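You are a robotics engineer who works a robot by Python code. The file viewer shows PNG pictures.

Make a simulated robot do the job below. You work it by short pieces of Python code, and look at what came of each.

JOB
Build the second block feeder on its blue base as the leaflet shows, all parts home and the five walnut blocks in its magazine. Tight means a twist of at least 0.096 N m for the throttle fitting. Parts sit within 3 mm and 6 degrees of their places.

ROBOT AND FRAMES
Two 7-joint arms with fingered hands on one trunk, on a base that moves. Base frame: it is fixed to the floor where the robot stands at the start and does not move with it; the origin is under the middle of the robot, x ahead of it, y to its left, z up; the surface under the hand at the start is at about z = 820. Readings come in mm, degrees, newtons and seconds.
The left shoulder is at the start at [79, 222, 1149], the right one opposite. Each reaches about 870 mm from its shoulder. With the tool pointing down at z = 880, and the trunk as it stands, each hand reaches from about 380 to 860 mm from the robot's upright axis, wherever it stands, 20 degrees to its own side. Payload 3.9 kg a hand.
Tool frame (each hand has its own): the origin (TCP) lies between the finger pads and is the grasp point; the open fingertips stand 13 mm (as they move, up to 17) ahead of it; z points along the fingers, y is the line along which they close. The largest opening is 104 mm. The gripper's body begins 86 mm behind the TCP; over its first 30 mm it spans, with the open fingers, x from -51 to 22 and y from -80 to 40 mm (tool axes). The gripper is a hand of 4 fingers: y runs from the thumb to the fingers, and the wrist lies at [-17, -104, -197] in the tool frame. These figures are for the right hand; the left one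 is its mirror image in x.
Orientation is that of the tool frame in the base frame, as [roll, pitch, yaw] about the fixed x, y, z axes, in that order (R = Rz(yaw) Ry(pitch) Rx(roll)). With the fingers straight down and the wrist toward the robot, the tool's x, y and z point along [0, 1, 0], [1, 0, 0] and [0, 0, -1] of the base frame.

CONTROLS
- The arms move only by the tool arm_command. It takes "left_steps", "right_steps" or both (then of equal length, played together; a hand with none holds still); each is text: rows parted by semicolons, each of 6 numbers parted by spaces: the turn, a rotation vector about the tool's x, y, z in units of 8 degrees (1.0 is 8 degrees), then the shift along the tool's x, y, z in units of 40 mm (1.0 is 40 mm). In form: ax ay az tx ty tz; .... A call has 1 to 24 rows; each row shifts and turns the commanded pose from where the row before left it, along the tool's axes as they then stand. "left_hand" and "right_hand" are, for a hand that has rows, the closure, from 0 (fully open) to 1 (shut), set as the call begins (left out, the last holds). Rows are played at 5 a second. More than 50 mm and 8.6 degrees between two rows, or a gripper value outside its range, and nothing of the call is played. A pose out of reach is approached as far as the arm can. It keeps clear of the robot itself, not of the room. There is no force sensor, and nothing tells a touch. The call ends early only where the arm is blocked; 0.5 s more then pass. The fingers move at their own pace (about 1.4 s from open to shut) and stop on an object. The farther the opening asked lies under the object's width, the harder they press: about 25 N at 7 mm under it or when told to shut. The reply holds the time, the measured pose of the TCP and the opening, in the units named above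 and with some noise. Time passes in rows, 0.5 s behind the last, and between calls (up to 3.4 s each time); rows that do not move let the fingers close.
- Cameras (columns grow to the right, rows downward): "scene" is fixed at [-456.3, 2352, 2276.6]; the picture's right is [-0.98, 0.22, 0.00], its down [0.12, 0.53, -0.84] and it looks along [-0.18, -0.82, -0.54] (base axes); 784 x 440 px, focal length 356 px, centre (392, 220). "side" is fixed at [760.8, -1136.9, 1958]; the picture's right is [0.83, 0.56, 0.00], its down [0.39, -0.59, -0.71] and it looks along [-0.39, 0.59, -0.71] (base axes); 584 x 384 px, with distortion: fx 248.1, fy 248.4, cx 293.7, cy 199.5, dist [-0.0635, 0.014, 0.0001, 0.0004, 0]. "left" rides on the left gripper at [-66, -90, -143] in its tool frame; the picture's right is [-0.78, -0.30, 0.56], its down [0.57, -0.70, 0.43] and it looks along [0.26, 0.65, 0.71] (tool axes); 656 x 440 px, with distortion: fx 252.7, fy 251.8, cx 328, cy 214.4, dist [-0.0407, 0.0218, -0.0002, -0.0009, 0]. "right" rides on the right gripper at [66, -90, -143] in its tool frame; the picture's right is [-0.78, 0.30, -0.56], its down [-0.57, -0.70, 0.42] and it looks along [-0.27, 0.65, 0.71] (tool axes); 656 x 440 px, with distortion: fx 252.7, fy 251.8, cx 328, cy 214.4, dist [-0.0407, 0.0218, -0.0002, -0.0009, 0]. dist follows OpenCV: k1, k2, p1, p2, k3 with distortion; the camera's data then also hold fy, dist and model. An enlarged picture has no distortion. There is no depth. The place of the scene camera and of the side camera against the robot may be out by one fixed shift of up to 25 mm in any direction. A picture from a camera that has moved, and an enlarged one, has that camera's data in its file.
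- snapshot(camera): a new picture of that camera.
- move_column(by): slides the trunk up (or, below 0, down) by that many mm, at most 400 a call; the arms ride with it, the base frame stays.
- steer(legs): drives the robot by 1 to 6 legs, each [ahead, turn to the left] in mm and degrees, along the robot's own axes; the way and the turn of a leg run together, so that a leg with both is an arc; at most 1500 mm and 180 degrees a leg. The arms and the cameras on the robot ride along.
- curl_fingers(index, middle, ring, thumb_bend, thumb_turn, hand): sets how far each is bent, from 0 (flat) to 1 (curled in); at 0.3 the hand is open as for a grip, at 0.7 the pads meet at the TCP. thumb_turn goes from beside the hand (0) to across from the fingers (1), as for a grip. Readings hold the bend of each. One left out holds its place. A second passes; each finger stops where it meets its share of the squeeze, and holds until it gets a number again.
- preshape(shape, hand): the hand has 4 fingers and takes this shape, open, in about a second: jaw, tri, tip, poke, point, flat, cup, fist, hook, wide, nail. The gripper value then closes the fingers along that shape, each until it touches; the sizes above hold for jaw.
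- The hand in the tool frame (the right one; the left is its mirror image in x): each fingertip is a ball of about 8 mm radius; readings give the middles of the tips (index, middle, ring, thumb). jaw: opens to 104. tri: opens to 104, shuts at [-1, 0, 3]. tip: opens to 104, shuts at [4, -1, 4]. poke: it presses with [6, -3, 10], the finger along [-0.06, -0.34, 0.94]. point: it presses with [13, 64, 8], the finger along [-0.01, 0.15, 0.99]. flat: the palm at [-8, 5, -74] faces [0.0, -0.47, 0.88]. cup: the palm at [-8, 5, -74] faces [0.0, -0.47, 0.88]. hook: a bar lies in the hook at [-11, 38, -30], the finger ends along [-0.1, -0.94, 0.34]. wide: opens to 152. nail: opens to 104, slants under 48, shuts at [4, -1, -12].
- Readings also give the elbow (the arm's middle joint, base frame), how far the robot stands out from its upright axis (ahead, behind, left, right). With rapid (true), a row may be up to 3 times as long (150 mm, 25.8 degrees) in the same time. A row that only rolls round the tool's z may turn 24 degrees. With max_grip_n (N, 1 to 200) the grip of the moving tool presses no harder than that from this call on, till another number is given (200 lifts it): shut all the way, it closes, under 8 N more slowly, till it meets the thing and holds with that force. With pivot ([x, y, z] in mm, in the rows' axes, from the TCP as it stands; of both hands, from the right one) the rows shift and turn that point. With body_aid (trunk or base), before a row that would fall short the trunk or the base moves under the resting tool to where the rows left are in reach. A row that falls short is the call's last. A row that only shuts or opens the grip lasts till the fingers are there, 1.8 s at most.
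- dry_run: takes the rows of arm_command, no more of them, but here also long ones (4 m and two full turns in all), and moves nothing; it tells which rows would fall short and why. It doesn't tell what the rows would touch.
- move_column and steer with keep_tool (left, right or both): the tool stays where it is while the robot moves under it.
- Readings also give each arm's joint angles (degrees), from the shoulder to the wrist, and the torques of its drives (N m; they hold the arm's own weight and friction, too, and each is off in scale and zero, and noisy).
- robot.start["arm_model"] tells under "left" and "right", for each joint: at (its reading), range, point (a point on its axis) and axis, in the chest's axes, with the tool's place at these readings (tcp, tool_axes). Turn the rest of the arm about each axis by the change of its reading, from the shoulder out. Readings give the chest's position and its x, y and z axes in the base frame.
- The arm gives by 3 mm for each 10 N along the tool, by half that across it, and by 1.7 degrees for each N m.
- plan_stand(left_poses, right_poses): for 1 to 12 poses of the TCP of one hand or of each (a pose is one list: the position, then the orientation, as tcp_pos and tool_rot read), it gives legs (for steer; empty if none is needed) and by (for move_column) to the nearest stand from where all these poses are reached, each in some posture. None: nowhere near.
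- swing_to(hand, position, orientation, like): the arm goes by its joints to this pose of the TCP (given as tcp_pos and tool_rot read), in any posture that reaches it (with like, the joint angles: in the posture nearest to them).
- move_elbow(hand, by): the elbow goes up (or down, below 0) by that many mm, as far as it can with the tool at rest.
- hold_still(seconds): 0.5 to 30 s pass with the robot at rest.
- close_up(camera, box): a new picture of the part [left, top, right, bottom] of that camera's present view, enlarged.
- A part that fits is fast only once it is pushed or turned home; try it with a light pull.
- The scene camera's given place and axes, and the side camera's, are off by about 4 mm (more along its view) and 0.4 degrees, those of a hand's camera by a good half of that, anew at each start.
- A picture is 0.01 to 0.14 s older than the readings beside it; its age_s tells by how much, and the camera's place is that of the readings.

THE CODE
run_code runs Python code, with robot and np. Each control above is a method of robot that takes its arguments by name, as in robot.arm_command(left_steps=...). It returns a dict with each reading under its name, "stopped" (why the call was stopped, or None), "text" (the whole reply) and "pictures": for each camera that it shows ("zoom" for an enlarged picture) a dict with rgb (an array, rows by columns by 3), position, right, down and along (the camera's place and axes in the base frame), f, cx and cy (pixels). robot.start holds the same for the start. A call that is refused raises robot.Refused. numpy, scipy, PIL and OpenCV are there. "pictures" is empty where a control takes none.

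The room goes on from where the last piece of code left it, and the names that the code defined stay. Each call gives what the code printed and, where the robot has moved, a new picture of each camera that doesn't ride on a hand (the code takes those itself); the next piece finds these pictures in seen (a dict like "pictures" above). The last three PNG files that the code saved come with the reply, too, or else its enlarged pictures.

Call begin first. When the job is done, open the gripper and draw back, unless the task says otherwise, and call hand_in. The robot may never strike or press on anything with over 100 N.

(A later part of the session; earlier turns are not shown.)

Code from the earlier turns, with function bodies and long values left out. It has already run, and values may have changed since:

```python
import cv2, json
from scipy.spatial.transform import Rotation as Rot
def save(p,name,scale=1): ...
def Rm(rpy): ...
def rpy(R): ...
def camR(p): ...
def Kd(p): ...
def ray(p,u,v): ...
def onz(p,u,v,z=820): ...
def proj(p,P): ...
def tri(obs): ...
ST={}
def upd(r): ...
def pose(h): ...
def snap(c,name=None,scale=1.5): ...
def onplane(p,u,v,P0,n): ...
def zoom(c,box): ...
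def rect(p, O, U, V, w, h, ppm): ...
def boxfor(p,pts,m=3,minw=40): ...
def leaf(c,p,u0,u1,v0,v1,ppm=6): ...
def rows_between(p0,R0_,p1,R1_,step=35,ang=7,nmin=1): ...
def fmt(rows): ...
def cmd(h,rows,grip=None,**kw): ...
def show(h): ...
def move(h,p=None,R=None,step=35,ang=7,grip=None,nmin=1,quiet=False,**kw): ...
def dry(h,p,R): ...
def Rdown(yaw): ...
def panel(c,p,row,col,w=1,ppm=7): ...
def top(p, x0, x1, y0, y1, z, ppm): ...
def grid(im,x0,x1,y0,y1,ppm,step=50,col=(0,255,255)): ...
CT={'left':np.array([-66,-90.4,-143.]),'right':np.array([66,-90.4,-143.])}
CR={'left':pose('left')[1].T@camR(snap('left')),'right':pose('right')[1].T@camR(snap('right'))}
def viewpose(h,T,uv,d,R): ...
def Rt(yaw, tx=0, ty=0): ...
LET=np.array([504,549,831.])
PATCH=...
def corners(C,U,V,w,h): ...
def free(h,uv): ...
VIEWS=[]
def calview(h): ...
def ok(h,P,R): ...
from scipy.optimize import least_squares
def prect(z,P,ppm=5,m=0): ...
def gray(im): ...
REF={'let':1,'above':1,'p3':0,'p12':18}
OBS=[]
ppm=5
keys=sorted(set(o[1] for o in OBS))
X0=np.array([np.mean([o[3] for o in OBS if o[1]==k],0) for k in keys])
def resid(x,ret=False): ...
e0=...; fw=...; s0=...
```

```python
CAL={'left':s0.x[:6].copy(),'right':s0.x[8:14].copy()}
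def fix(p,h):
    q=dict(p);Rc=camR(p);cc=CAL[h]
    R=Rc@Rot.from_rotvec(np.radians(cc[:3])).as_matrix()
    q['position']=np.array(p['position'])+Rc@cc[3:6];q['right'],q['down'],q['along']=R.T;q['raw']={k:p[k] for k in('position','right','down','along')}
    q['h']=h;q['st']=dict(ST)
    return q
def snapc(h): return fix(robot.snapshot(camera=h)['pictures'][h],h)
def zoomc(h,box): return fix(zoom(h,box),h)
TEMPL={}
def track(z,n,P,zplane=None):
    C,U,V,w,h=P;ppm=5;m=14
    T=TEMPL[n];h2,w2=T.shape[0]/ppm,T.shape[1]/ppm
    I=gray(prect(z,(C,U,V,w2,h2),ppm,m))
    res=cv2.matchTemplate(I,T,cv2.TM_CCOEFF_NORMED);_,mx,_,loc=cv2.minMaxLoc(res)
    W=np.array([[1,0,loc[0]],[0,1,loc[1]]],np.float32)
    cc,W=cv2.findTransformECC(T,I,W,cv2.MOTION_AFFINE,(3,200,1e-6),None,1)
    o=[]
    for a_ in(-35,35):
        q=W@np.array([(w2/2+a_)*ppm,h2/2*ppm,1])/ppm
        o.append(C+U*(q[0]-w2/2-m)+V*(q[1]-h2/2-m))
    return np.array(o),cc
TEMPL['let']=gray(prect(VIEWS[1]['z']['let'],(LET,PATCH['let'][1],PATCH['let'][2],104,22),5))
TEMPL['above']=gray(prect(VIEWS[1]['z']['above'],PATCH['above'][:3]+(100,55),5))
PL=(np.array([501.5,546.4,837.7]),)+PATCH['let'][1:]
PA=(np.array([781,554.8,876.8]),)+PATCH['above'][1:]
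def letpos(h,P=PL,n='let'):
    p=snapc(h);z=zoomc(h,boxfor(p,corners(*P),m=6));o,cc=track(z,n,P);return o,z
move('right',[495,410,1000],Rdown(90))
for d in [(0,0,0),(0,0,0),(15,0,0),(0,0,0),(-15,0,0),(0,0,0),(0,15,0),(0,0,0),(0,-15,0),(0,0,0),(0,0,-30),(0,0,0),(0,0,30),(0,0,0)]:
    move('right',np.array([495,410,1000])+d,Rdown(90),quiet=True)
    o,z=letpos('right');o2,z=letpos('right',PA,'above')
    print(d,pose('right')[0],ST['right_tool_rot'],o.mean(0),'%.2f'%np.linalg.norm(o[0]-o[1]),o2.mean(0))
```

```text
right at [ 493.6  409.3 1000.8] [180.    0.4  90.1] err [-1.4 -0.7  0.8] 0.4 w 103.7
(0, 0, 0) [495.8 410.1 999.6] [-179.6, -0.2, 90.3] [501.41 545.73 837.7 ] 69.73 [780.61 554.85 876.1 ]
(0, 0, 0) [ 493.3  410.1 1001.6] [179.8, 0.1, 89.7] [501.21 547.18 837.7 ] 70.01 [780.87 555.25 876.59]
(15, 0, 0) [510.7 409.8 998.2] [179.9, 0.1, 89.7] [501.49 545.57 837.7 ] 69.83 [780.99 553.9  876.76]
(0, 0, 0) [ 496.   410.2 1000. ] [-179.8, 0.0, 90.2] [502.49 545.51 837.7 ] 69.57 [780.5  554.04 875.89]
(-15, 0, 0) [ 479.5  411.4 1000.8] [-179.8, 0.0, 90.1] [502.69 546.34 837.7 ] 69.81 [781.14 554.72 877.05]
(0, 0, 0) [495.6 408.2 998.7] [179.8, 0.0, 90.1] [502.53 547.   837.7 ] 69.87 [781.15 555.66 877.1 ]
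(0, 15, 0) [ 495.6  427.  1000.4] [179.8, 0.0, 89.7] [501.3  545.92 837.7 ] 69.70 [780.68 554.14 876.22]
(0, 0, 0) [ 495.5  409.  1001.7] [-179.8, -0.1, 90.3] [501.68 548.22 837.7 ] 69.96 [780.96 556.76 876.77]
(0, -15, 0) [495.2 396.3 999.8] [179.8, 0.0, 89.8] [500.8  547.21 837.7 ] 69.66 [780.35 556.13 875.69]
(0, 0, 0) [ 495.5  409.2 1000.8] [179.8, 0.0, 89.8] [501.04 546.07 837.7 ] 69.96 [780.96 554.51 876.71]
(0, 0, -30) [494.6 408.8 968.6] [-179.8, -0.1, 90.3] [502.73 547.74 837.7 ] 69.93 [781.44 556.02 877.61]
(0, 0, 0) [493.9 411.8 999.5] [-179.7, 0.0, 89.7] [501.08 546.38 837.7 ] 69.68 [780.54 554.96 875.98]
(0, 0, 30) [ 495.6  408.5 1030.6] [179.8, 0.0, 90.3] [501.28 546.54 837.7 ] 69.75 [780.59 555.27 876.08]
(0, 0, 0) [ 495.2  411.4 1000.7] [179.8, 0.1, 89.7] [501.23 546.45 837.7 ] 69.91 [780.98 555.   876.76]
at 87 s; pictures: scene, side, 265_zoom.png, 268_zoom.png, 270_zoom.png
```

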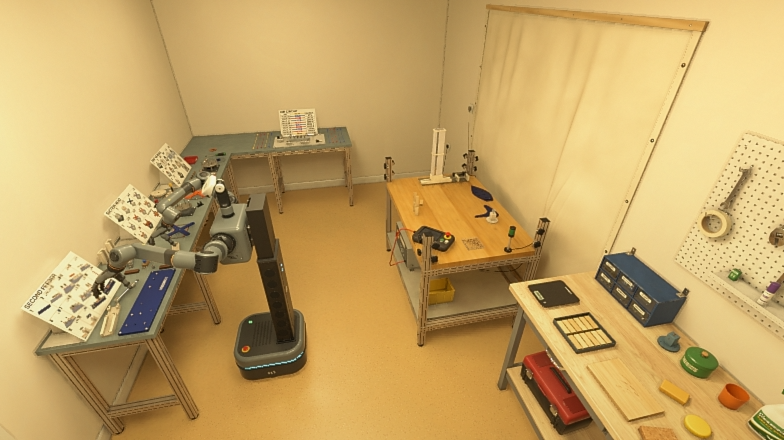

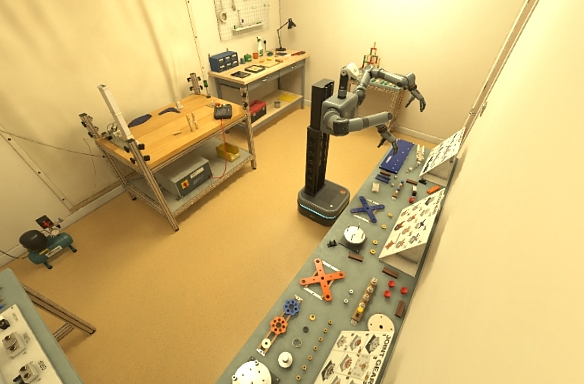

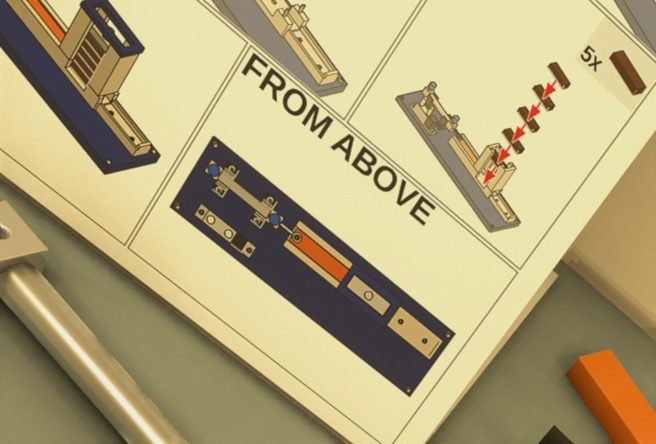

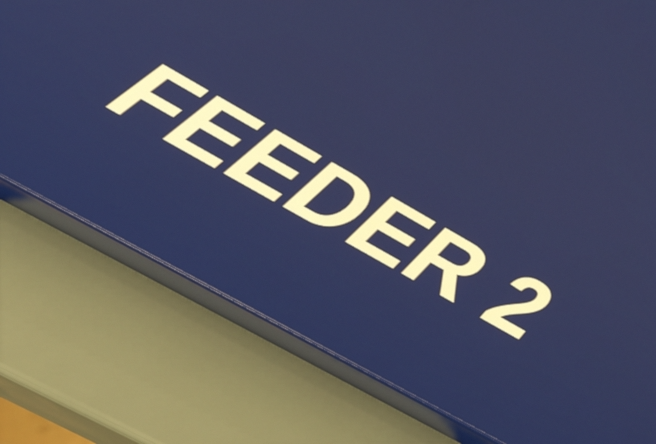

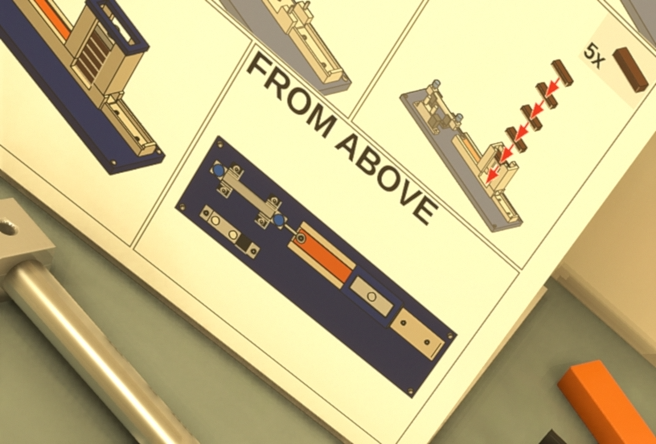

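```python
CMD={h:pose(h) for h in('left','right')}
def mv(h,p=None,R=None,step=35,ang=7,grip=None,nmin=1,quiet=True,**kw):
    p0,R0_=CMD[h]
    p=p0 if p is None else np.array(p,float); R=R0_ if R is None else R
    r=cmd(h,rows_between(p0,R0_,p,R,step,ang,nmin),grip,**kw)
    CMD[h]=(p.copy(),R.copy())
    p2,R2=pose(h);e=p2-p;er=np.degrees(Rot.from_matrix(R2@R.T).as_rotvec())
    LOG.append((h,e,er))
    if not quiet or r['stopped'] or np.linalg.norm(e)>3.5: print(h,'cmd',p,'err',e,er,'w',ST[h+'_grip_width'])
    return r
LOG=[]
# nominal mounts from averaged data
for h in CT:
    vs=[v for v in VIEWS if v['h']==h]
    CT[h]=np.mean([v['pose'][1].T@(v['p']['position']-v['pose'][0]) for v in vs],0)
    CR[h]=Rot.from_matrix([v['pose'][1].T@camR(v['p']) for v in vs]).mean().as_matrix();print(CT[h])
def atcmd(z,h):
    q=dict(z);p,R=CMD[h];cc=CAL[h];Rc=R@CR[h]
    q['position']=p+R@CT[h]+Rc@cc[3:6];q['right'],q['down'],q['along']=(Rc@Rot.from_rotvec(np.radians(cc[:3])).as_matrix()).T
    return q
P0=np.array([495,410,1000.])
for d,yaw in [((0,0,0),90),((0,0,0),90),((15,0,0),90),((0,0,0),90),((-15,0,0),90),((0,0,0),90),((0,1,0),90),((0,0,0),90),((0,-15,0),90),((0,0,0),90),((0,0,-30),90),((0,0,0),90),((30,40,30),120),((0,0,0),90),((0,0,0),90)]:
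    mv('right',P0+d,Rdown(yaw))
    o,z=letpos('right');o2,cc=track(atcmd(z,'right'),'let',PL)
    print(d,LOG[-1][1],LOG[-1][2],o.mean(0)[:2],o2.mean(0)[:2],'%.2f'%np.linalg.norm(o2[0]-o2[1]))
save(np.zeros((8,8,3),np.uint8),'x.png')
```

```text
[ -65.82  -90.13 -142.92]
[  65.59  -91.02 -143.83]
(0, 0, 0) [-0.6  0.  -1.1] [-0.   0.3  0.3] [502.26 545.85] [503.95 547.31] 70.20
(0, 0, 0) [-0.4  0.  -1.2] [-0.   0.3  0.3] [502.58 545.98] [504.09 547.39] 70.18
(15, 0, 0) [-0.4 -1.3 -1.6] [-0.   0.5  0.3] [501.43 546.94] [504.2  547.38] 70.22
(0, 0, 0) [-3.   0.   0.4] [-0.   0.1  0.3] [501.55 546.98] [503.81 546.27] 69.92
(-15, 0, 0) [-2.1  0.   0.1] [-0.   0.1  0.3] [502.93 545.84] [503.84 546.01] 69.77
(0, 0, 0) [-0.8 -0.4 -0.5] [-0.   0.4  0.2] [501.38 546.03] [504.44 547.33] 70.19
(0, 1, 0) [-1.3 -0.7  1.3] [-0.   0.3  0.3] [499.95 547.37] [503.85 546.78] 70.00
(0, 0, 0) [-0.9 -0.7 -0.2] [-0.   0.3  0.3] [500.95 546.17] [503.65 546.41] 69.97
(0, -15, 0) [-2.4 -0.8 -0.5] [0.1 0.3 0.3] [501.39 546.27] [504.39 547.35] 69.89
(0, 0, 0) [-2.3 -0.5 -1.7] [0.1 0.3 0.3] [500.46 547.07] [504.49 546.24] 70.14
(0, 0, -30) [-0.9  0.3  0.2] [0.1 0.3 0.3] [501.07 547.08] [503.94 546.43] 69.97
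(0, 0, 0) [-1.5 -0.5 -1.1] [-0.   0.3  0.3] [501.96 546.4 ] [504.39 547.04] 70.15
(30, 40, 30) [-0.7 -0.3 -1.3] [ 0.05 -0.09  0.3 ] [501.13 547.1 ] [502.12 547.56] 70.09
(0, 0, 0) [-1.  -0.4 -0.7] [ 0.5 -0.2 -0.2] [502.38 546.25] [502.19 545.05] 69.61
(0, 0, 0) [-1.   0.  -0.8] [0.4 0.1 0.1] [502.31 546.67] [502.88 545.56] 69.81
at 98 s; pictures: scene, side, x.png
```

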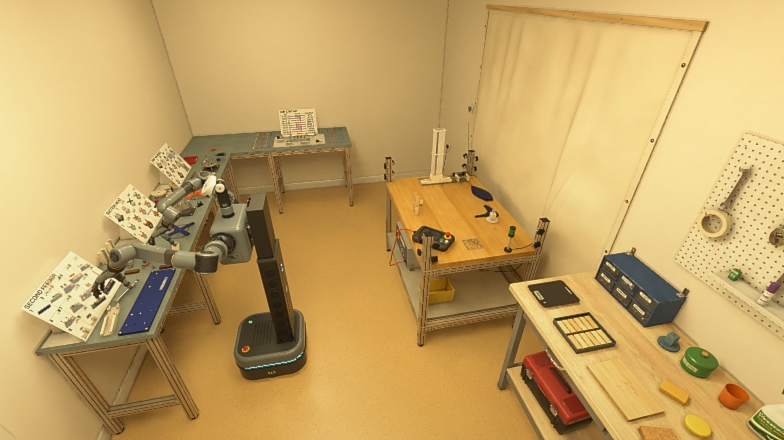

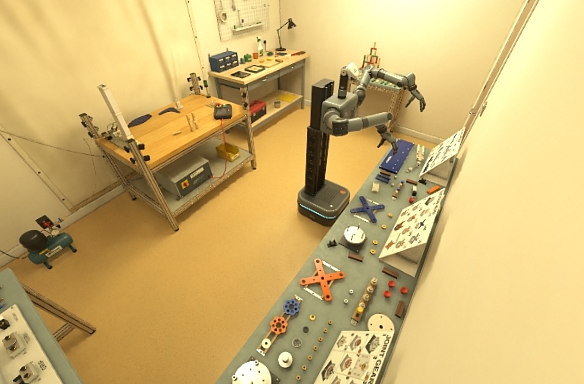

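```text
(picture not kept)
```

```python
def resync(h,n=12):
    L=[l for l in LOG if l[0]==h][-n:]
    e=np.mean([l[1] for l in L],0);er=np.mean([l[2] for l in L],0)
    CMD[h]=(CMD[h][0]+e,Rot.from_rotvec(np.radians(er)).as_matrix()@CMD[h][1]);print('resync',h,e,er,len(L))
    LOG[:]=[l for l in LOG if l[0]!=h]
resync('right',15)
D2=[]
def calview2(h):
    p=snapc(h)
    for n,P in(('let',PL),('above',PA)):
        c=corners(*P);Q=(c-p['position'])@camR(p)
        if (Q[:,2]>30).all() and all(free(h,uv) for uv in proj(p,c)):
            z=zoomc(h,boxfor(p,c,m=6))
            try: o,cc=track(z,n,P)
            except Exception: continue
            if cc<0.9: continue
            for k in(0,1):
                Q=(o[k]-z['position'])@camR(z)
                D2.append(dict(h=h,k=(n,k),d=Q/np.linalg.norm(Q),raw=z['raw'],cmd=CMD[h],read=pose(h),X=o[k],vi=len(LOG),q=ST[h+'_joint angles']))
def okc(h,P,R):
    rows=rows_between(*CMD[h],np.array(P,float),R,step=35,ang=7)
    if len(rows)>24: rows=rows_between(*CMD[h],np.array(P,float),R,step=1e4,ang=1e4,nmin=24)
    t=robot.dry_run(**{h+'_steps':fmt(rows)})['text'];okc.t=t
    return t.startswith('every row')
def calset(h,N,seed):
    rng=np.random.default_rng(seed);n=0
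    for it in range(400):
        yaw=rng.uniform(30,140);tx=rng.uniform(-25,25);ty=rng.uniform(-28,20);uv=[rng.uniform(420,590),rng.uniform(130,380)];d=rng.uniform(260,420)
        if h=='right': yaw=180-yaw;tx=-tx;uv[0]=656-uv[0]
        R=Rt(yaw,tx,ty);T=PL[0] if it%3 else PA[0];P=viewpose(h,T,uv,d,R)
        if not(960<P[2]<1150 and 450<P[0]<640): continue
        if h=='left' and not 520<P[1]<900: continue
        if h=='right' and not 250<P[1]<600: continue
        if not okc(h,P,R): continue
        mv(h,P,R);calview2(h);n+=1
        if n>=N: break
    print(h,n,len(D2))
calset('right',28,1)
mv('right',[500,230,1100],Rdown(90))
calset('left',28,2)
save(np.zeros((8,8,3),np.uint8),'x.png')
for h in CT:
    L=[l for l in LOG if l[0]==h];print(h,np.mean([l[1] for l in L],0),np.std([l[1] for l in L],0),np.mean([l[2] for l in L],0),np.std([l[2] for l in L],0))
```

```text
resync right [-1.29 -0.35 -0.58] [0.08 0.22 0.25] 15
right cmd [622.27 445.2  961.3 ] err [-2.97 -3.9   2.9 ] [-0.89  0.57 -1.25] w 103.7
right cmd [ 589.54  524.74 1037.29] err [-1.54 -2.94  1.51] [-0.72  0.5  -1.4 ] w 103.7
right cmd [488.08 487.36 986.04] err [-3.58  0.84  3.86] [-0.65  0.94 -1.24] w 103.7
right cmd [481.38 407.93 983.03] err [-4.78  0.67  5.17] [-0.7   0.85 -1.36] w 103.7
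right cmd [ 499.93  492.51 1017.01] err [-1.53  1.39  5.09] [-0.78  0.9  -1.37] w 103.7
right cmd [ 462.84  488.84 1120.16] err [-1.44  3.46  4.04] [-0.85  0.94 -1.57] w 103.7
right cmd [589.67 575.8  999.53] err [-0.77 -3.1   2.47] [-0.57  0.76 -1.46] w 103.7
right cmd [ 517.55  530.7  1027.31] err [-0.55 -0.4   4.19] [-0.55  0.87 -1.62] w 103.7
right cmd [ 522.33  399.74 1027.32] err [-4.23 -1.94  6.08] [-0.75  0.74 -1.31] w 103.7
right cmd [518.55 513.89 999.98] err [-2.05  0.01  3.02] [-0.66  0.9  -1.39] w 103.7
right cmd [561.12 430.07 974.33] err [-4.72 -1.87  3.27] [-0.81  0.6  -1.3 ] w 103.7
right cmd [549.32 410.12 973.84] err [-5.22 -2.02  3.06] [-0.68  0.74 -1.24] w 103.7
right cmd [526.02 494.89 967.73] err [-0.72 -0.39  4.17] [-0.49  0.55 -1.69] w 103.7
right cmd [ 546.09  431.13 1028.25] err [-3.69 -2.33  3.55] [-0.76  0.55 -1.24] w 103.7
right cmd [ 512.82  352.82 1001.87] err [-5.52 -0.72  4.73] [-0.31  0.8  -1.51] w 103.7
right cmd [ 528.1   402.32 1044.36] err [-4.   -1.12  3.94] [-0.69  1.07 -1.41] w 103.8
right cmd [579.48 474.02 961.21] err [-1.98 -2.22  3.79] [-0.56  0.87 -1.67] w 103.8
right cmd [ 524.57  397.92 1001.26] err [-4.47  1.38  5.14] [-0.61  0.89 -1.51] w 103.8
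right cmd [489.56 406.39 961.69] err [-3.86 -1.29  4.51] [-0.57  0.8  -1.52] w 103.8
right cmd [548.91 489.79 989.  ] err [-2.91 -0.39  3.3 ] [-0.91  0.86 -1.41] w 103.8
right 28 66
right cmd [ 500.  230. 1100.] err [-7.9  2.2  7.1] [-0.49  0.81 -1.2 ] w 103.8
left cmd [ 639.53  556.74 1014.2 ] err [-2.03  3.26  0.6 ] [0.17 0.22 0.11] w 103.9
left 28 122
left [-0.56  1.22 -0.13] [0.69 1.01 0.94] [ 0.12 -0.04  0.04] [0.16 0.14 0.17]
right [-2.42 -0.59  3.17] [2.13 1.68 1.99] [-0.59  0.66 -1.26] [0.27 0.36 0.46]
at 217 s; pictures: scene, side, x.png
```

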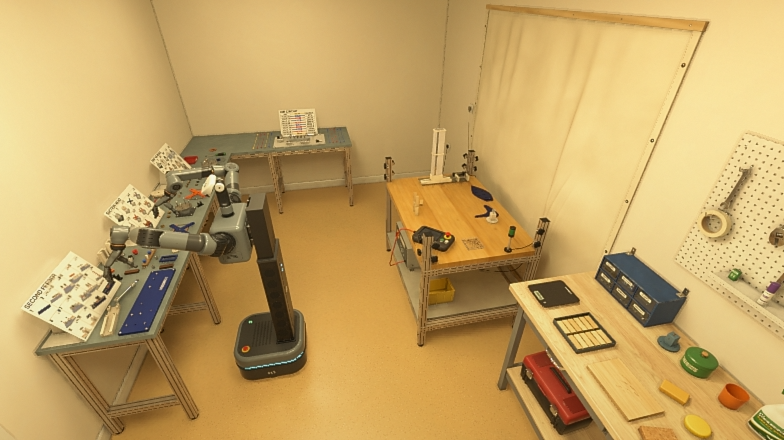

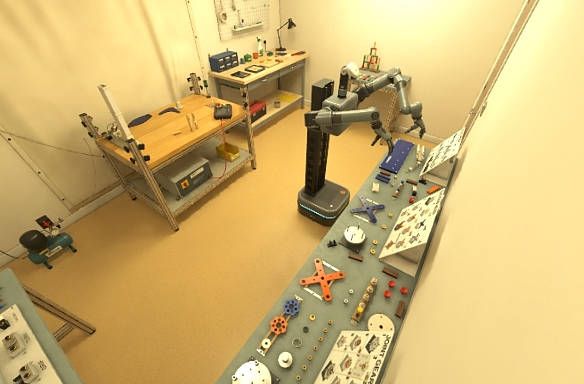

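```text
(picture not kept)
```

```python
# per view smoothed commanded pose: rigid fit of cmd->read within segments
vs={}
for d in D2: vs[(d['h'],d['vi'])]=d
seg={}
for k,d in vs.items():
    er=np.degrees(Rot.from_matrix(d['read'][1]@d['cmd'][1].T).magnitude());seg.setdefault((k[0],er>1.0),[]).append(k)
SM={}
for sk,ks in seg.items():
    dR=Rot.from_matrix([vs[k]['read'][1]@vs[k]['cmd'][1].T for k in ks]).mean().as_matrix()
    t=np.mean([vs[k]['read'][0]-dR@vs[k]['cmd'][0] for k in ks],0)
    for k in ks: SM[k]=(dR@vs[k]['cmd'][0]+t,dR@vs[k]['cmd'][1])
    print(sk,len(ks),np.std([vs[k]['read'][0]-SM[k][0] for k in ks],0))
keys=sorted(set(d['k'] for d in D2));X0=np.array([np.mean([d['X'] for d in D2 if d['k']==k],0) for k in keys])
def campose(d,wp,wr,piv):
    h=d['h'];Rr=camR(d['raw'])@CR[h].T;pr=np.array(d['raw']['position'])-Rr@CT[h]
    pc,Rc=SM[(h,d['vi'])]
    R=Rot.from_rotvec(wr*Rot.from_matrix(Rr@Rc.T).as_rotvec()).as_matrix()@Rc
    W=np.array([17 if h=='left' else -17,-104,-197.])*piv
    w=(1-wp)*(pc+Rc@W)+wp*(pr+Rr@W)
    p=w-R@W
    return p+R@CT[h],R@CR[h]
def fit(wp,wr,piv):
    CP=[campose(d,wp,wr,piv) for d in D2]
    def res(x):
        c={'left':x[:6],'right':x[6:12]};X=X0+x[12:].reshape(-1,3);out=[]
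        dR={h:Rot.from_rotvec(np.radians(c[h][:3])).as_matrix() for h in c}
        for d,(o,Rc) in zip(D2,CP):
            Q=(X[keys.index(d['k'])]-o-Rc@c[d['h']][3:])@(Rc@dR[d['h']]);out.append(Q-d['d']*(Q@d['d']))
        return np.array(out).ravel()
    s=least_squares(res,np.zeros(12+X0.size));print(wp,wr,piv,'rms %.3f'%np.sqrt((s.fun**2).sum()/len(D2)),s.x[:6],s.x[6:12],(X0+s.x[12:].reshape(-1,3))[2]);return s
for a_ in[(1,1,0),(0,0,0),(0,1,0),(0,1,1),(0.3,1,0),(0.3,1,1),(0.5,1,0),(0.5,1,1),(0.3,0.7,0.5),(0.3,1,0.5)]: s=fit(*a_)
```

```text
('right', np.False_) 4 [1.15 1.06 0.64]
('right', np.True_) 22 [0.75 1.01 0.72]
('left', np.False_) 27 [0.71 1.   0.89]
1 1 0 rms 1.069 [ 0.27  0.46 -0.07 -1.76  0.69 -4.54] [-0.02 -0.05 -0.13 -0.3  -2.29  2.21] [501.2  581.16 836.28]
0 0 0 rms 1.253 [ 0.14  0.22  0.15 -0.78 -1.56 -6.08] [ 0.28  0.36 -0.17 -3.23 -0.89  1.99] [501.25 580.8  835.95]
0 1 0 rms 0.951 [ 0.3   0.24  0.1  -0.86 -0.11 -5.7 ] [ 0.2   0.32 -0.08 -3.11 -1.3   1.85] [501.23 581.22 835.82]
0 1 1 rms 1.230 [ 0.43  0.33  0.07 -1.2   1.09 -5.03] [ 0.1   0.25  0.02 -2.95 -1.72  2.08] [501.24 581.57 836.11]
0.3 1 0 rms 0.780 [ 0.29  0.31  0.05 -1.12  0.12 -5.35] [ 0.14  0.21 -0.09 -2.27 -1.6   1.96] [501.22 581.2  835.96]
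0.3 1 1 rms 0.976 [ 0.38  0.37  0.03 -1.37  0.96 -4.88] [ 0.06  0.16 -0.03 -2.15 -1.9   2.12] [501.22 581.45 836.16]
0.5 1 0 rms 0.765 [ 0.29  0.35  0.02 -1.3   0.28 -5.12] [ 0.09  0.14 -0.11 -1.71 -1.8   2.03] [501.21 581.19 836.05]
0.5 1 1 rms 0.891 [ 0.35  0.39  0.   -1.48  0.87 -4.78] [ 0.04  0.1  -0.06 -1.63 -2.02  2.14] [501.22 581.36 836.19]
0.3 0.7 0.5 rms 0.790 [ 0.27  0.32  0.06 -1.17 -0.08 -5.34] [ 0.14  0.21 -0.1  -2.28 -1.57  2.04] [501.23 581.15 836.05]
0.3 1 0.5 rms 0.850 [ 0.34  0.34  0.04 -1.25  0.54 -5.12] [ 0.1   0.19 -0.06 -2.21 -1.75  2.04] [501.22 581.32 836.06]
at 217 s; pictures: none, as the robot has not moved
```

```python
CP=[campose(d,0.45,1,0) for d in D2]
items=[(d['h'],o,Rc,d['k'],d['d'],1.0) for d,(o,Rc) in zip(D2,CP)]
for i,k,d,_ in OBS:
    p=VIEWS[i]['p'];items.append((VIEWS[i]['h'],np.array(p['position']),camR(p),(k[0]+'_o',k[1]) if k[0]!='let' else k,d,0.8))
ks=sorted(set(i[3] for i in items))
Xi={k:np.mean([d['X'] for d in D2 if d['k']==k],0) for k in keys}
for o in OBS: Xi.setdefault((o[1][0]+'_o',o[1][1]),o[3])
X0=np.array([Xi[k] for k in ks])
def res(x):
    c={'left':x[:6],'right':x[6:12]};X=X0+x[12:].reshape(-1,3);out=[]
    dR={h:Rot.from_rotvec(np.radians(c[h][:3])).as_matrix() for h in c}
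    for h,o,Rc,k,d,w in items:
        Q=(X[ks.index(k)]-o-Rc@c[h][3:])@(Rc@dR[h]);out.append(w*(Q-d*(Q@d)))
    return np.array(out).ravel()
s=least_squares(res,np.zeros(12+X0.size));print(np.sqrt((s.fun**2).sum()/len(items)),s.x[:6],s.x[6:12]);print(dict(zip(ks,X0+s.x[12:].reshape(-1,3))))
CAL={'left':s.x[:6].copy(),'right':s.x[6:12].copy()}
XL=(X0+s.x[12:].reshape(-1,3));LET0,LET1=XL[ks.index(('let',0))],XL[ks.index(('let',1))]
PL=((LET0+LET1)/2,)+PL[1:]
def slerpR(A,B,w): return Rot.from_rotvec(w*Rot.from_matrix(B@A.T).as_rotvec()).as_matrix()@A
NS={'left':0,'right':0}
def mv(h,p=None,R=None,step=35,ang=7,grip=None,nmin=1,quiet=True,sync=True,**kw):
    p0,R0_=CMD[h]
    p=p0 if p is None else np.array(p,float); R=R0_ if R is None else R
    r=cmd(h,rows_between(p0,R0_,p,R,step,ang,nmin),grip,**kw)
    p2,R2=pose(h);e=p2-p;er=np.degrees(Rot.from_matrix(R2@R.T).as_rotvec())
    LOG.append((h,e,er));big=np.linalg.norm(e)>3.8 or np.linalg.norm(er)>0.9
    if r['stopped'] or (big and sync): CMD[h]=(p2,R2);NS[h]=1
    elif sync:
        NS[h]+=1;g=max(0.12,1/NS[h]);CMD[h]=(p+g*e,slerpR(R,R2,g))
    else: CMD[h]=(p.copy(),R.copy())
    if not quiet or r['stopped'] or big: print(h,'cmd',p,'err',e,er,'w',ST[h+'_grip_width'])
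    return r
def rel(h,d,**kw): return mv(h,CMD[h][0]+np.array(d,float),**kw)
def fix(p,h):
    q=dict(p);Rc=camR(p);cc=CAL[h]
    R=Rc@Rot.from_rotvec(np.radians(cc[:3])).as_matrix()
    dp=CMD[h][0]-pose(h)[0];dp=0.55*dp if np.linalg.norm(dp)<3.5 else 0*dp
    q['position']=np.array(p['position'])+Rc@cc[3:6]+dp;q['right'],q['down'],q['along']=R.T;q['raw']={k:p[k] for k in('position','right','down','along')}
    q['h']=h;q['st']=dict(ST);q['tool']=(pose(h)[0]+dp,Rc@CR[h].T)
    return q
for h in CMD: CMD[h]=pose(h);NS[h]=1
def zat(h,C,s=60,p=None,dz=20):
    p=p or snapc(h);C=np.array(C,float);s=np.broadcast_to(s,2)
    pts=[C+[a*s[0]/2,b*s[1]/2,c*dz/2] for a in(-1,1) for b in(-1,1) for c in(-1,1)]
    return zoomc(h,boxfor(p,pts))
mv('left',[600,900,1000],Rdown(90))
p=snapc('left');save(p,'l.png')
z=zat('left',[550,815,838],130,p);save(z,'z1.png',1.5)
z2=zat('left',[595,785,838],30,p);save(z2,'z2.png',1)
```

```text
0.7283229633698023 [ 0.22  0.29  0.11 -1.07 -0.41 -5.3 ] [ 0.06 -0.04 -0.04 -0.93 -1.91  2.72]
{('above', 0): array([781.71, 588.37, 875.75]), ('above', 1): array([781.58, 520.71, 876.68]), ('above_o', 0): array([780.87, 588.18, 876.36]), ('above_o', 1): array([780.6 , 520.62, 877.27]), ('let', 0): array([501.32, 581.24, 836.37]), ('let', 1): array([501.06, 511.29, 836.41]), ('p12_o', 0): array([782.09, 781.3 , 877.49]), ('p3_o', 0): array([ 865.35,  696.3 , 1022.61])}
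at 219 s; pictures: scene, side, l.png, z1.png, z2.png
```

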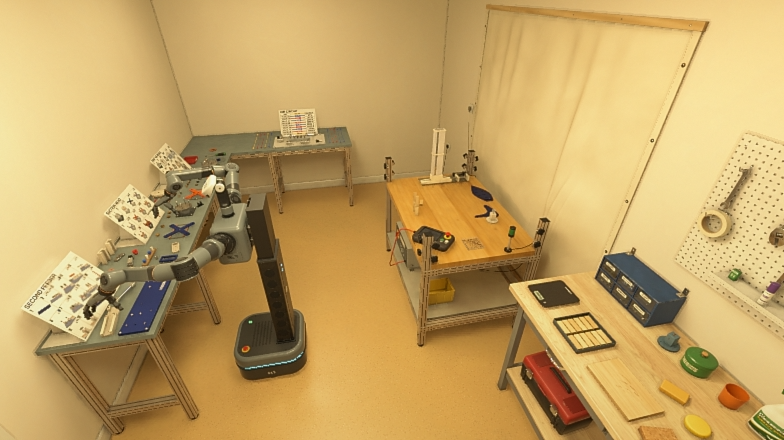

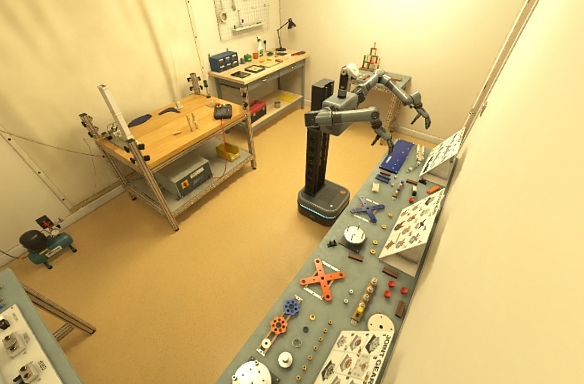

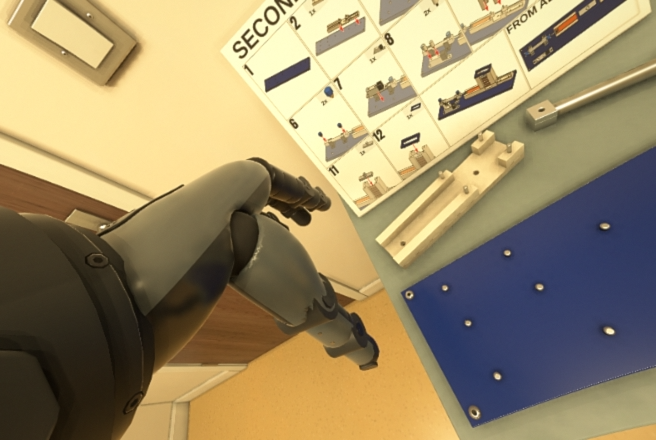

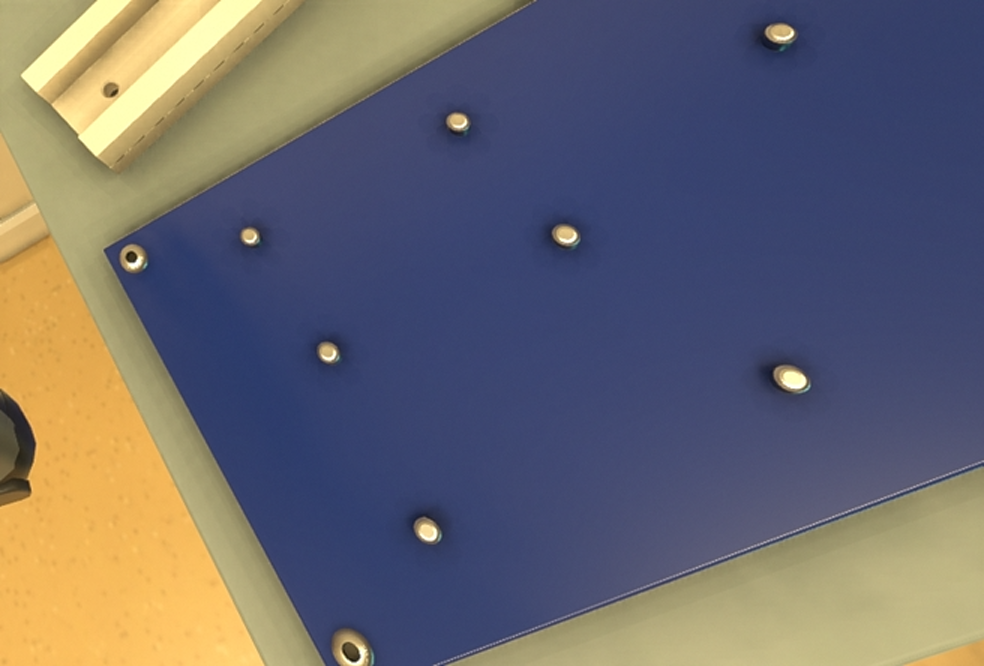

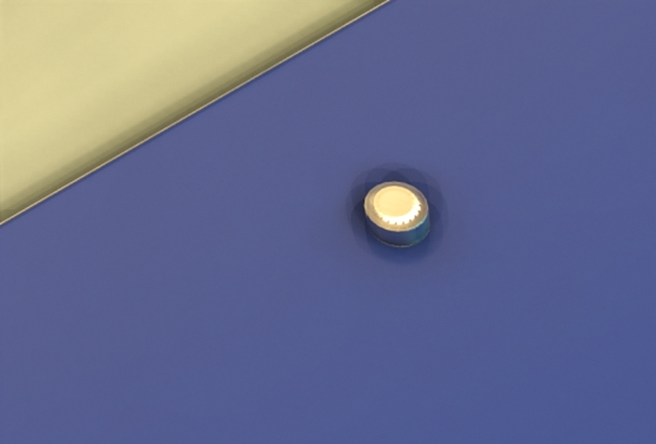

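```python
def blank(): save(np.zeros((8,8,3),np.uint8),'x.png')
PIN={'cAo':[594,857],'cAi':[552,857],'cBo':[594,782],'cBi':[552,782],'vA':[504,864],'vB':[504,768],'gA':[572,704],'gB':[571,567],'tA':[570,498],'tB':[570,446]}
PIN={k:np.array(v+[843.]) for k,v in PIN.items()}
def findpin(z,C,s=10,ppm=10,dbg=None):
    im=top(z,C[0]-s,C[0]+s,C[1]-s,C[1]+s,C[2],ppm).astype(float)
    g=im[...,0]+im[...,1]*0.5
    g=cv2.GaussianBlur(g,(0,0),1.5);lo=np.median(g);hi=np.percentile(g,98.5)
    m=(g>lo+0.72*(hi-lo)).astype(np.uint8)
    m=cv2.morphologyEx(m,cv2.MORPH_CLOSE,np.ones((7,7),np.uint8))
    cs,_=cv2.findContours(m,cv2.RETR_EXTERNAL,cv2.CHAIN_APPROX_NONE)
    if not cs or hi-lo<60: return None
    c=max(cs,key=cv2.contourArea);c=cv2.convexHull(c);M=cv2.moments(c)
    if M['m00']<1: return None
    u,v=M['m10']/M['m00'],M['m01']/M['m00'];dia=2*np.sqrt(M['m00']/np.pi)/ppm
    if dbg is not None:
        d=im.astype(np.uint8).copy();cv2.drawContours(d,[c],0,(255,0,0),1);dbg.append(cv2.resize(d,(100,100)))
    if not 3<dia<8.5: return None
    return np.array([C[0]+s-v/ppm,C[1]+s-u/ppm,C[2]]),dia
PV=[];dbg=[]
def pinview(h):
    p=snapc(h);rec={'h':h,'p':p,'o':{}}
    for k,C in PIN.items():
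        if all(free(h,uv) for uv in proj(p,[C+[a,b,0] for a in(-9,9) for b in(-9,9)])):
            z=zat(h,C,20,p,6);f=findpin(z,C,dbg=dbg)
            if f: rec['o'][k]=(z,f[0],f[1])
    c=corners(*PL)
    if all(free(h,uv) for uv in proj(p,c)):
        z=zoomc(h,boxfor(p,c,m=6));o,cc=track(z,'let',PL);rec['o']['L0']=(z,o[0],0);rec['o']['L1']=(z,o[1],0)
    PV.append(rec);print(h,{k:list(np.round(v[1][:2],1)) for k,v in rec['o'].items()}.keys())
pinview('left')
for P,R in [([540,900,1100],Rt(90)),([540,760,1060],Rt(90)),([520,700,1000],Rt(90)),([560,900,1020],Rt(60)),([520,720,1150],Rt(90,0,-10)),([480,850,1040],Rt(80,-15,0))]:
    if okc('left',P,R): mv('left',P,R);pinview('left')
mv('left',[480,950,1150],Rt(70))
for P,R in [([520,400,1100],Rt(90)),([540,560,1120],Rt(90)),([540,640,1040],Rt(90)),([520,360,1000],Rt(90)),([520,500,1020],Rt(90,15,0))]:
    if okc('right',P,R): mv('right',P,R);pinview('right')
n=len(dbg);dbg+= [np.zeros((100,100,3),np.uint8)]*(-n%12)
save(np.vstack([np.hstack(dbg[i:i+12]) for i in range(0,len(dbg),12)]),'x.png')
```

```text
left dict_keys(['cAo', 'cAi', 'cBo', 'cBi', 'vA', 'vB', 'gA'])
left dict_keys(['cAo', 'cAi', 'cBo', 'cBi', 'vA', 'vB', 'gA'])
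left dict_keys(['cBi', 'vB', 'gA', 'gB', 'tA'])
left dict_keys(['gB', 'tA', 'tB', 'L0', 'L1'])
left dict_keys(['cAo', 'cAi', 'cBo', 'cBi', 'vA', 'vB', 'gA', 'gB', 'tA', 'tB', 'L0', 'L1'])
left dict_keys(['cBo', 'cBi', 'vB', 'gA', 'gB', 'tA', 'tB'])
left dict_keys(['vB', 'gA', 'gB', 'tA', 'tB', 'L0', 'L1'])
right dict_keys(['gA', 'gB', 'tA', 'tB', 'L0', 'L1'])
right dict_keys(['cAo', 'cBo', 'cBi', 'vB', 'gA', 'gB', 'L0', 'L1'])
right dict_keys(['cAo', 'cAi', 'cBo', 'cBi', 'vB', 'gA'])
right dict_keys(['gB', 'tA', 'tB'])
right dict_keys(['cAo', 'cAi', 'cBo', 'cBi', 'vB', 'gA', 'gB'])
at 239 s; pictures: scene, side, x.png
```

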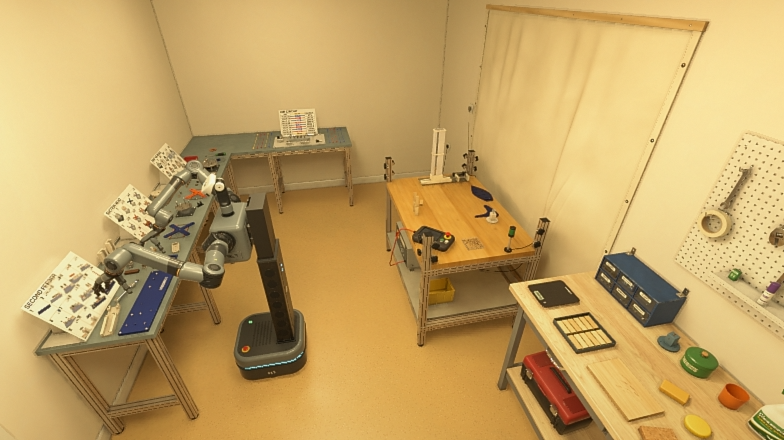

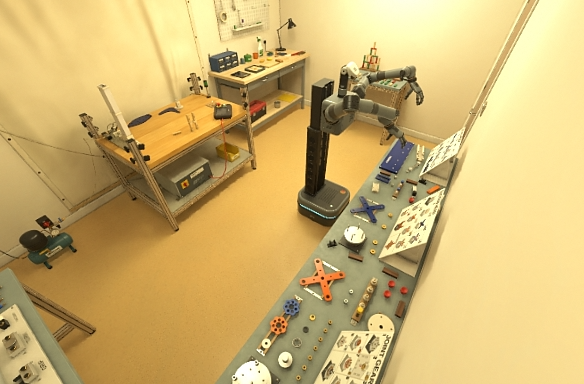

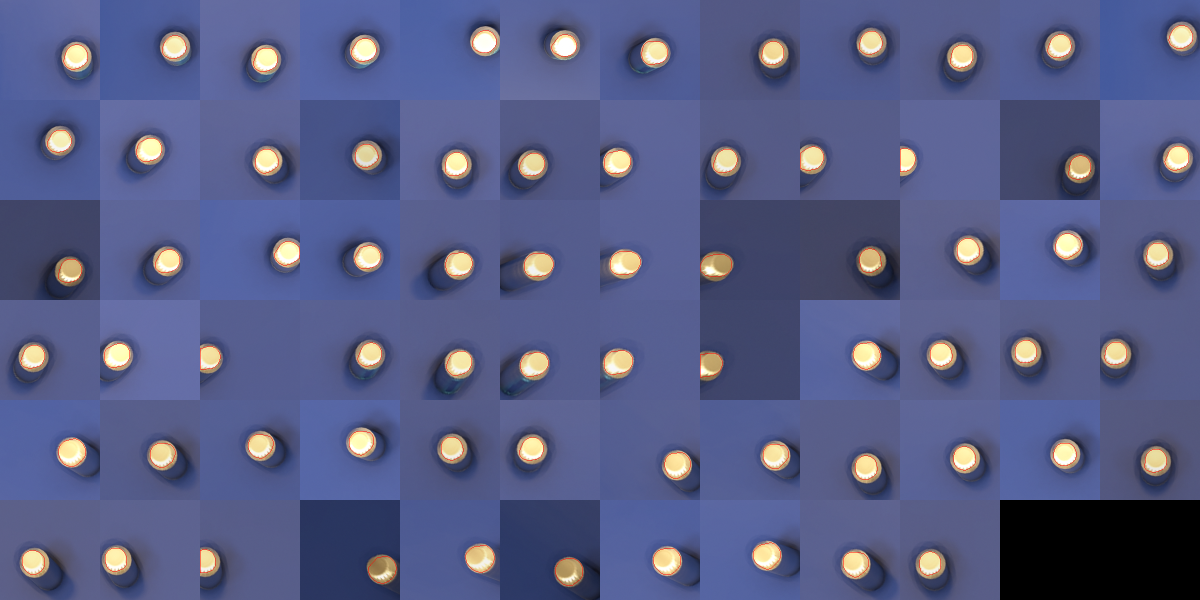

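```python
def findpin(z,C,s=9,ppm=10,dbg=None,it=2):
    C=np.array(C,float)
    for i in range(it):
        im=top(z,C[0]-s,C[0]+s,C[1]-s,C[1]+s,C[2],ppm).astype(float)
        g=cv2.GaussianBlur(im[...,0]-0.5*im[...,2],(0,0),1.0);lo=np.median(g);hi=np.percentile(g,96)
        m=(g>lo+0.42*(hi-lo)).astype(np.uint8)
        m=cv2.morphologyEx(m,cv2.MORPH_CLOSE,np.ones((7,7),np.uint8));m=cv2.morphologyEx(m,cv2.MORPH_OPEN,np.ones((9,9),np.uint8))
        cs,_=cv2.findContours(m,cv2.RETR_EXTERNAL,cv2.CHAIN_APPROX_NONE)
        if not cs or hi-lo<25: return None
        c=max(cs,key=cv2.contourArea);c=cv2.convexHull(c);M=cv2.moments(c)
        if M['m00']<1: return None
        u,v=M['m10']/M['m00'],M['m01']/M['m00'];dia=2*np.sqrt(M['m00']/np.pi)/ppm
        C=np.array([C[0]+s-v/ppm,C[1]+s-u/ppm,C[2]])
    if dbg is not None:
        d=im.astype(np.uint8).copy();cv2.drawContours(d,[c],0,(255,0,0),1);dbg.append(cv2.resize(d,(100,100)))
    if not 5<dia<6.8: return None
    return C,dia
PO=[];dias=[]
for i,v in enumerate(PV):
    for k,(z,X,d) in v['o'].items():
        if k in PIN:
            f=findpin(z,X)
            if not f: print('drop',i,k);continue
            X=f[0];dias.append(f[1])
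        Q=(X-z['position'])@camR(z);PO.append((i,k,Q/np.linalg.norm(Q),X))
print(np.mean(dias),np.std(dias))
pk=list(PIN)+['L0','L1'];X0=np.array([np.mean([o[3] for o in PO if o[1]==k],0) for k in pk]);nv=len(PV)
def res(x):
    V=x[:6*nv].reshape(-1,6);X=X0+x[6*nv:].reshape(-1,3);out=[]
    Rs=[Rot.from_rotvec(np.radians(V[i,:3])).as_matrix()@camR(PV[i]['p']) for i in range(nv)]
    for i,k,d,_ in PO:
        Q=(X[pk.index(k)]-PV[i]['p']['position']-V[i,3:])@Rs[i];out.append((Q-d*(Q@d))/0.15)
    return np.r_[np.ravel(out),V[:,:3].ravel()/0.1,V[:,3:].ravel()/0.7,(X[-2]-LET0)/0.4,(X[-1]-LET1)/0.4]
s=least_squares(res,np.zeros(6*nv+X0.size),loss='soft_l1');X=X0+s.x[6*nv:].reshape(-1,3)
print('rms',np.sqrt((s.fun[:3*len(PO)]**2).sum()/len(PO))*.15);print(s.x[:6*nv].reshape(-1,6))
for k,x in zip(pk,X): print(k,x)
MAP=dict(zip(pk,X))
```

```text
5.802830006176632 0.09384144110012818
rms 0.043601070003493635
[[ 0.02  0.07 -0.03 -0.6   0.1  -0.54]
 [-0.05  0.09  0.02 -1.4  -0.23  0.66]
 [ 0.04 -0.07  0.01  0.5   0.08  0.05]
 [-0.01 -0.01  0.    0.36 -1.09 -0.54]
 [ 0.09 -0.09  0.05  0.79  0.23 -0.88]
 [ 0.01  0.04  0.15 -0.68  0.05  0.71]
 [-0.02 -0.02  0.04  0.2   1.42  0.43]
 [ 0.15  0.08 -0.03 -0.42  0.76 -0.24]
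 [-0.02  0.13 -0.03 -0.45 -0.03 -1.98]
 [ 0.   -0.02 -0.03  0.62  0.24 -1.  ]
 [-0.   -0.02 -0.02 -0.07 -0.43  0.83]
 [ 0.01 -0.05 -0.04  0.35 -0.37  0.17]]
cAo [591.94 851.94 841.57]
cAi [551.85 852.3  841.57]
cBo [591.28 778.93 841.76]
cBi [551.2  779.28 841.78]
vA [504.84 857.25 841.86]
vB [504.02 765.21 841.91]
gA [570.48 703.11 842.05]
gB [569.32 570.61 842.12]
tA [568.72 504.58 842.26]
tB [568.26 454.58 842.38]
L0 [501.34 581.21 836.51]
L1 [501.09 511.22 836.53]
at 239 s; pictures: none, as the robot has not moved
```

```python
import pickle
HID=set()
def applyd(p,d):
    q=dict(p);R=Rot.from_rotvec(np.radians(d[:3])).as_matrix()@camR(p)
    q['position']=p['position']+d[3:];q['right'],q['down'],q['along']=R.T;return q
class View:
    def __init__(s,h,loc=True,pins=None,verbose=True):
        s.h=h;s.p0=snapc(h);s.d=np.zeros(6);s.p=s.p0;s.obs=[]
        if loc: s.localize(pins,verbose)
    def localize(s,pins=None,verbose=True):
        h=s.h;p=s.p0;obs=[]
        for k in (PIN if pins is None else pins):
            if k in HID: continue
            C=MAP[k]
            if ((C-p['position'])@p['along'])>30 and all(free(h,uv) for uv in proj(p,[C+[a,b,0] for a in(-6,6) for b in(-6,6)])):
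                z=zat(h,C,20,p,6);f=findpin(z,C)
                if f and np.linalg.norm(f[0]-C)<7: Q=(f[0]-z['position'])@camR(z);obs.append((k,C,Q/np.linalg.norm(Q)))
        c=corners(*PL)
        if ((c-p['position'])@p['along']>30).all() and all(free(h,uv) for uv in proj(p,c)):
            try:
                z=zoomc(h,boxfor(p,c,m=6));o,cc=track(z,'let',PL)
                if cc>0.97:
                    for k,X in zip(('L0','L1'),o): Q=(X-z['position'])@camR(z);obs.append((k,MAP[k],Q/np.linalg.norm(Q)))
            except Exception as e: pass
        s.obs=obs
        if not obs:
            if verbose: print(h,'no landmarks')
            return
        def res(d):
            q=applyd(p,d);out=[]
            for k,C,r in obs: Q=(C-q['position'])@camR(q);out.append((Q-r*(Q@r))/0.1)
            return np.r_[np.ravel(out),d[:3]/0.12,d[3:]/0.9]
        r=least_squares(res,np.zeros(6),loss='soft_l1');s.d=r.x;s.p=applyd(p,s.d)
        if verbose: print(h,'loc',[o[0] for o in obs],s.d,'rms %.2f'%(0.1*np.sqrt((r.fun[:-6]**2).sum()/len(obs))))
    def z(s,C,size=60,dz=20): return applyd(zat(s.h,C,size,s.p,dz),s.d)
    def box(s,b): return applyd(zoomc(s.h,b),s.d)
mv('right',[600,600,1030],Rt(90))
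mv('left',[600,930,1030],Rt(90))
va=View('left');vb=View('right')
za=va.z([690,785,835],[100,220]);zb=vb.z([690,785,835],[100,220])
save(za,'a.png',1.6);save(zb,'b.png',1.6)
```

```text
left loc ['cAo', 'cAi', 'cBo', 'cBi', 'vA', 'gA'] [ 0.03  0.05 -0.18 -0.23 -0.13 -0.45] rms 0.05
right loc ['cBo', 'cBi', 'gA', 'gB'] [ 0.07 -0.05 -0.13  0.42  0.27  0.13] rms 0.02
at 241 s; pictures: scene, side, a.png, b.png
```

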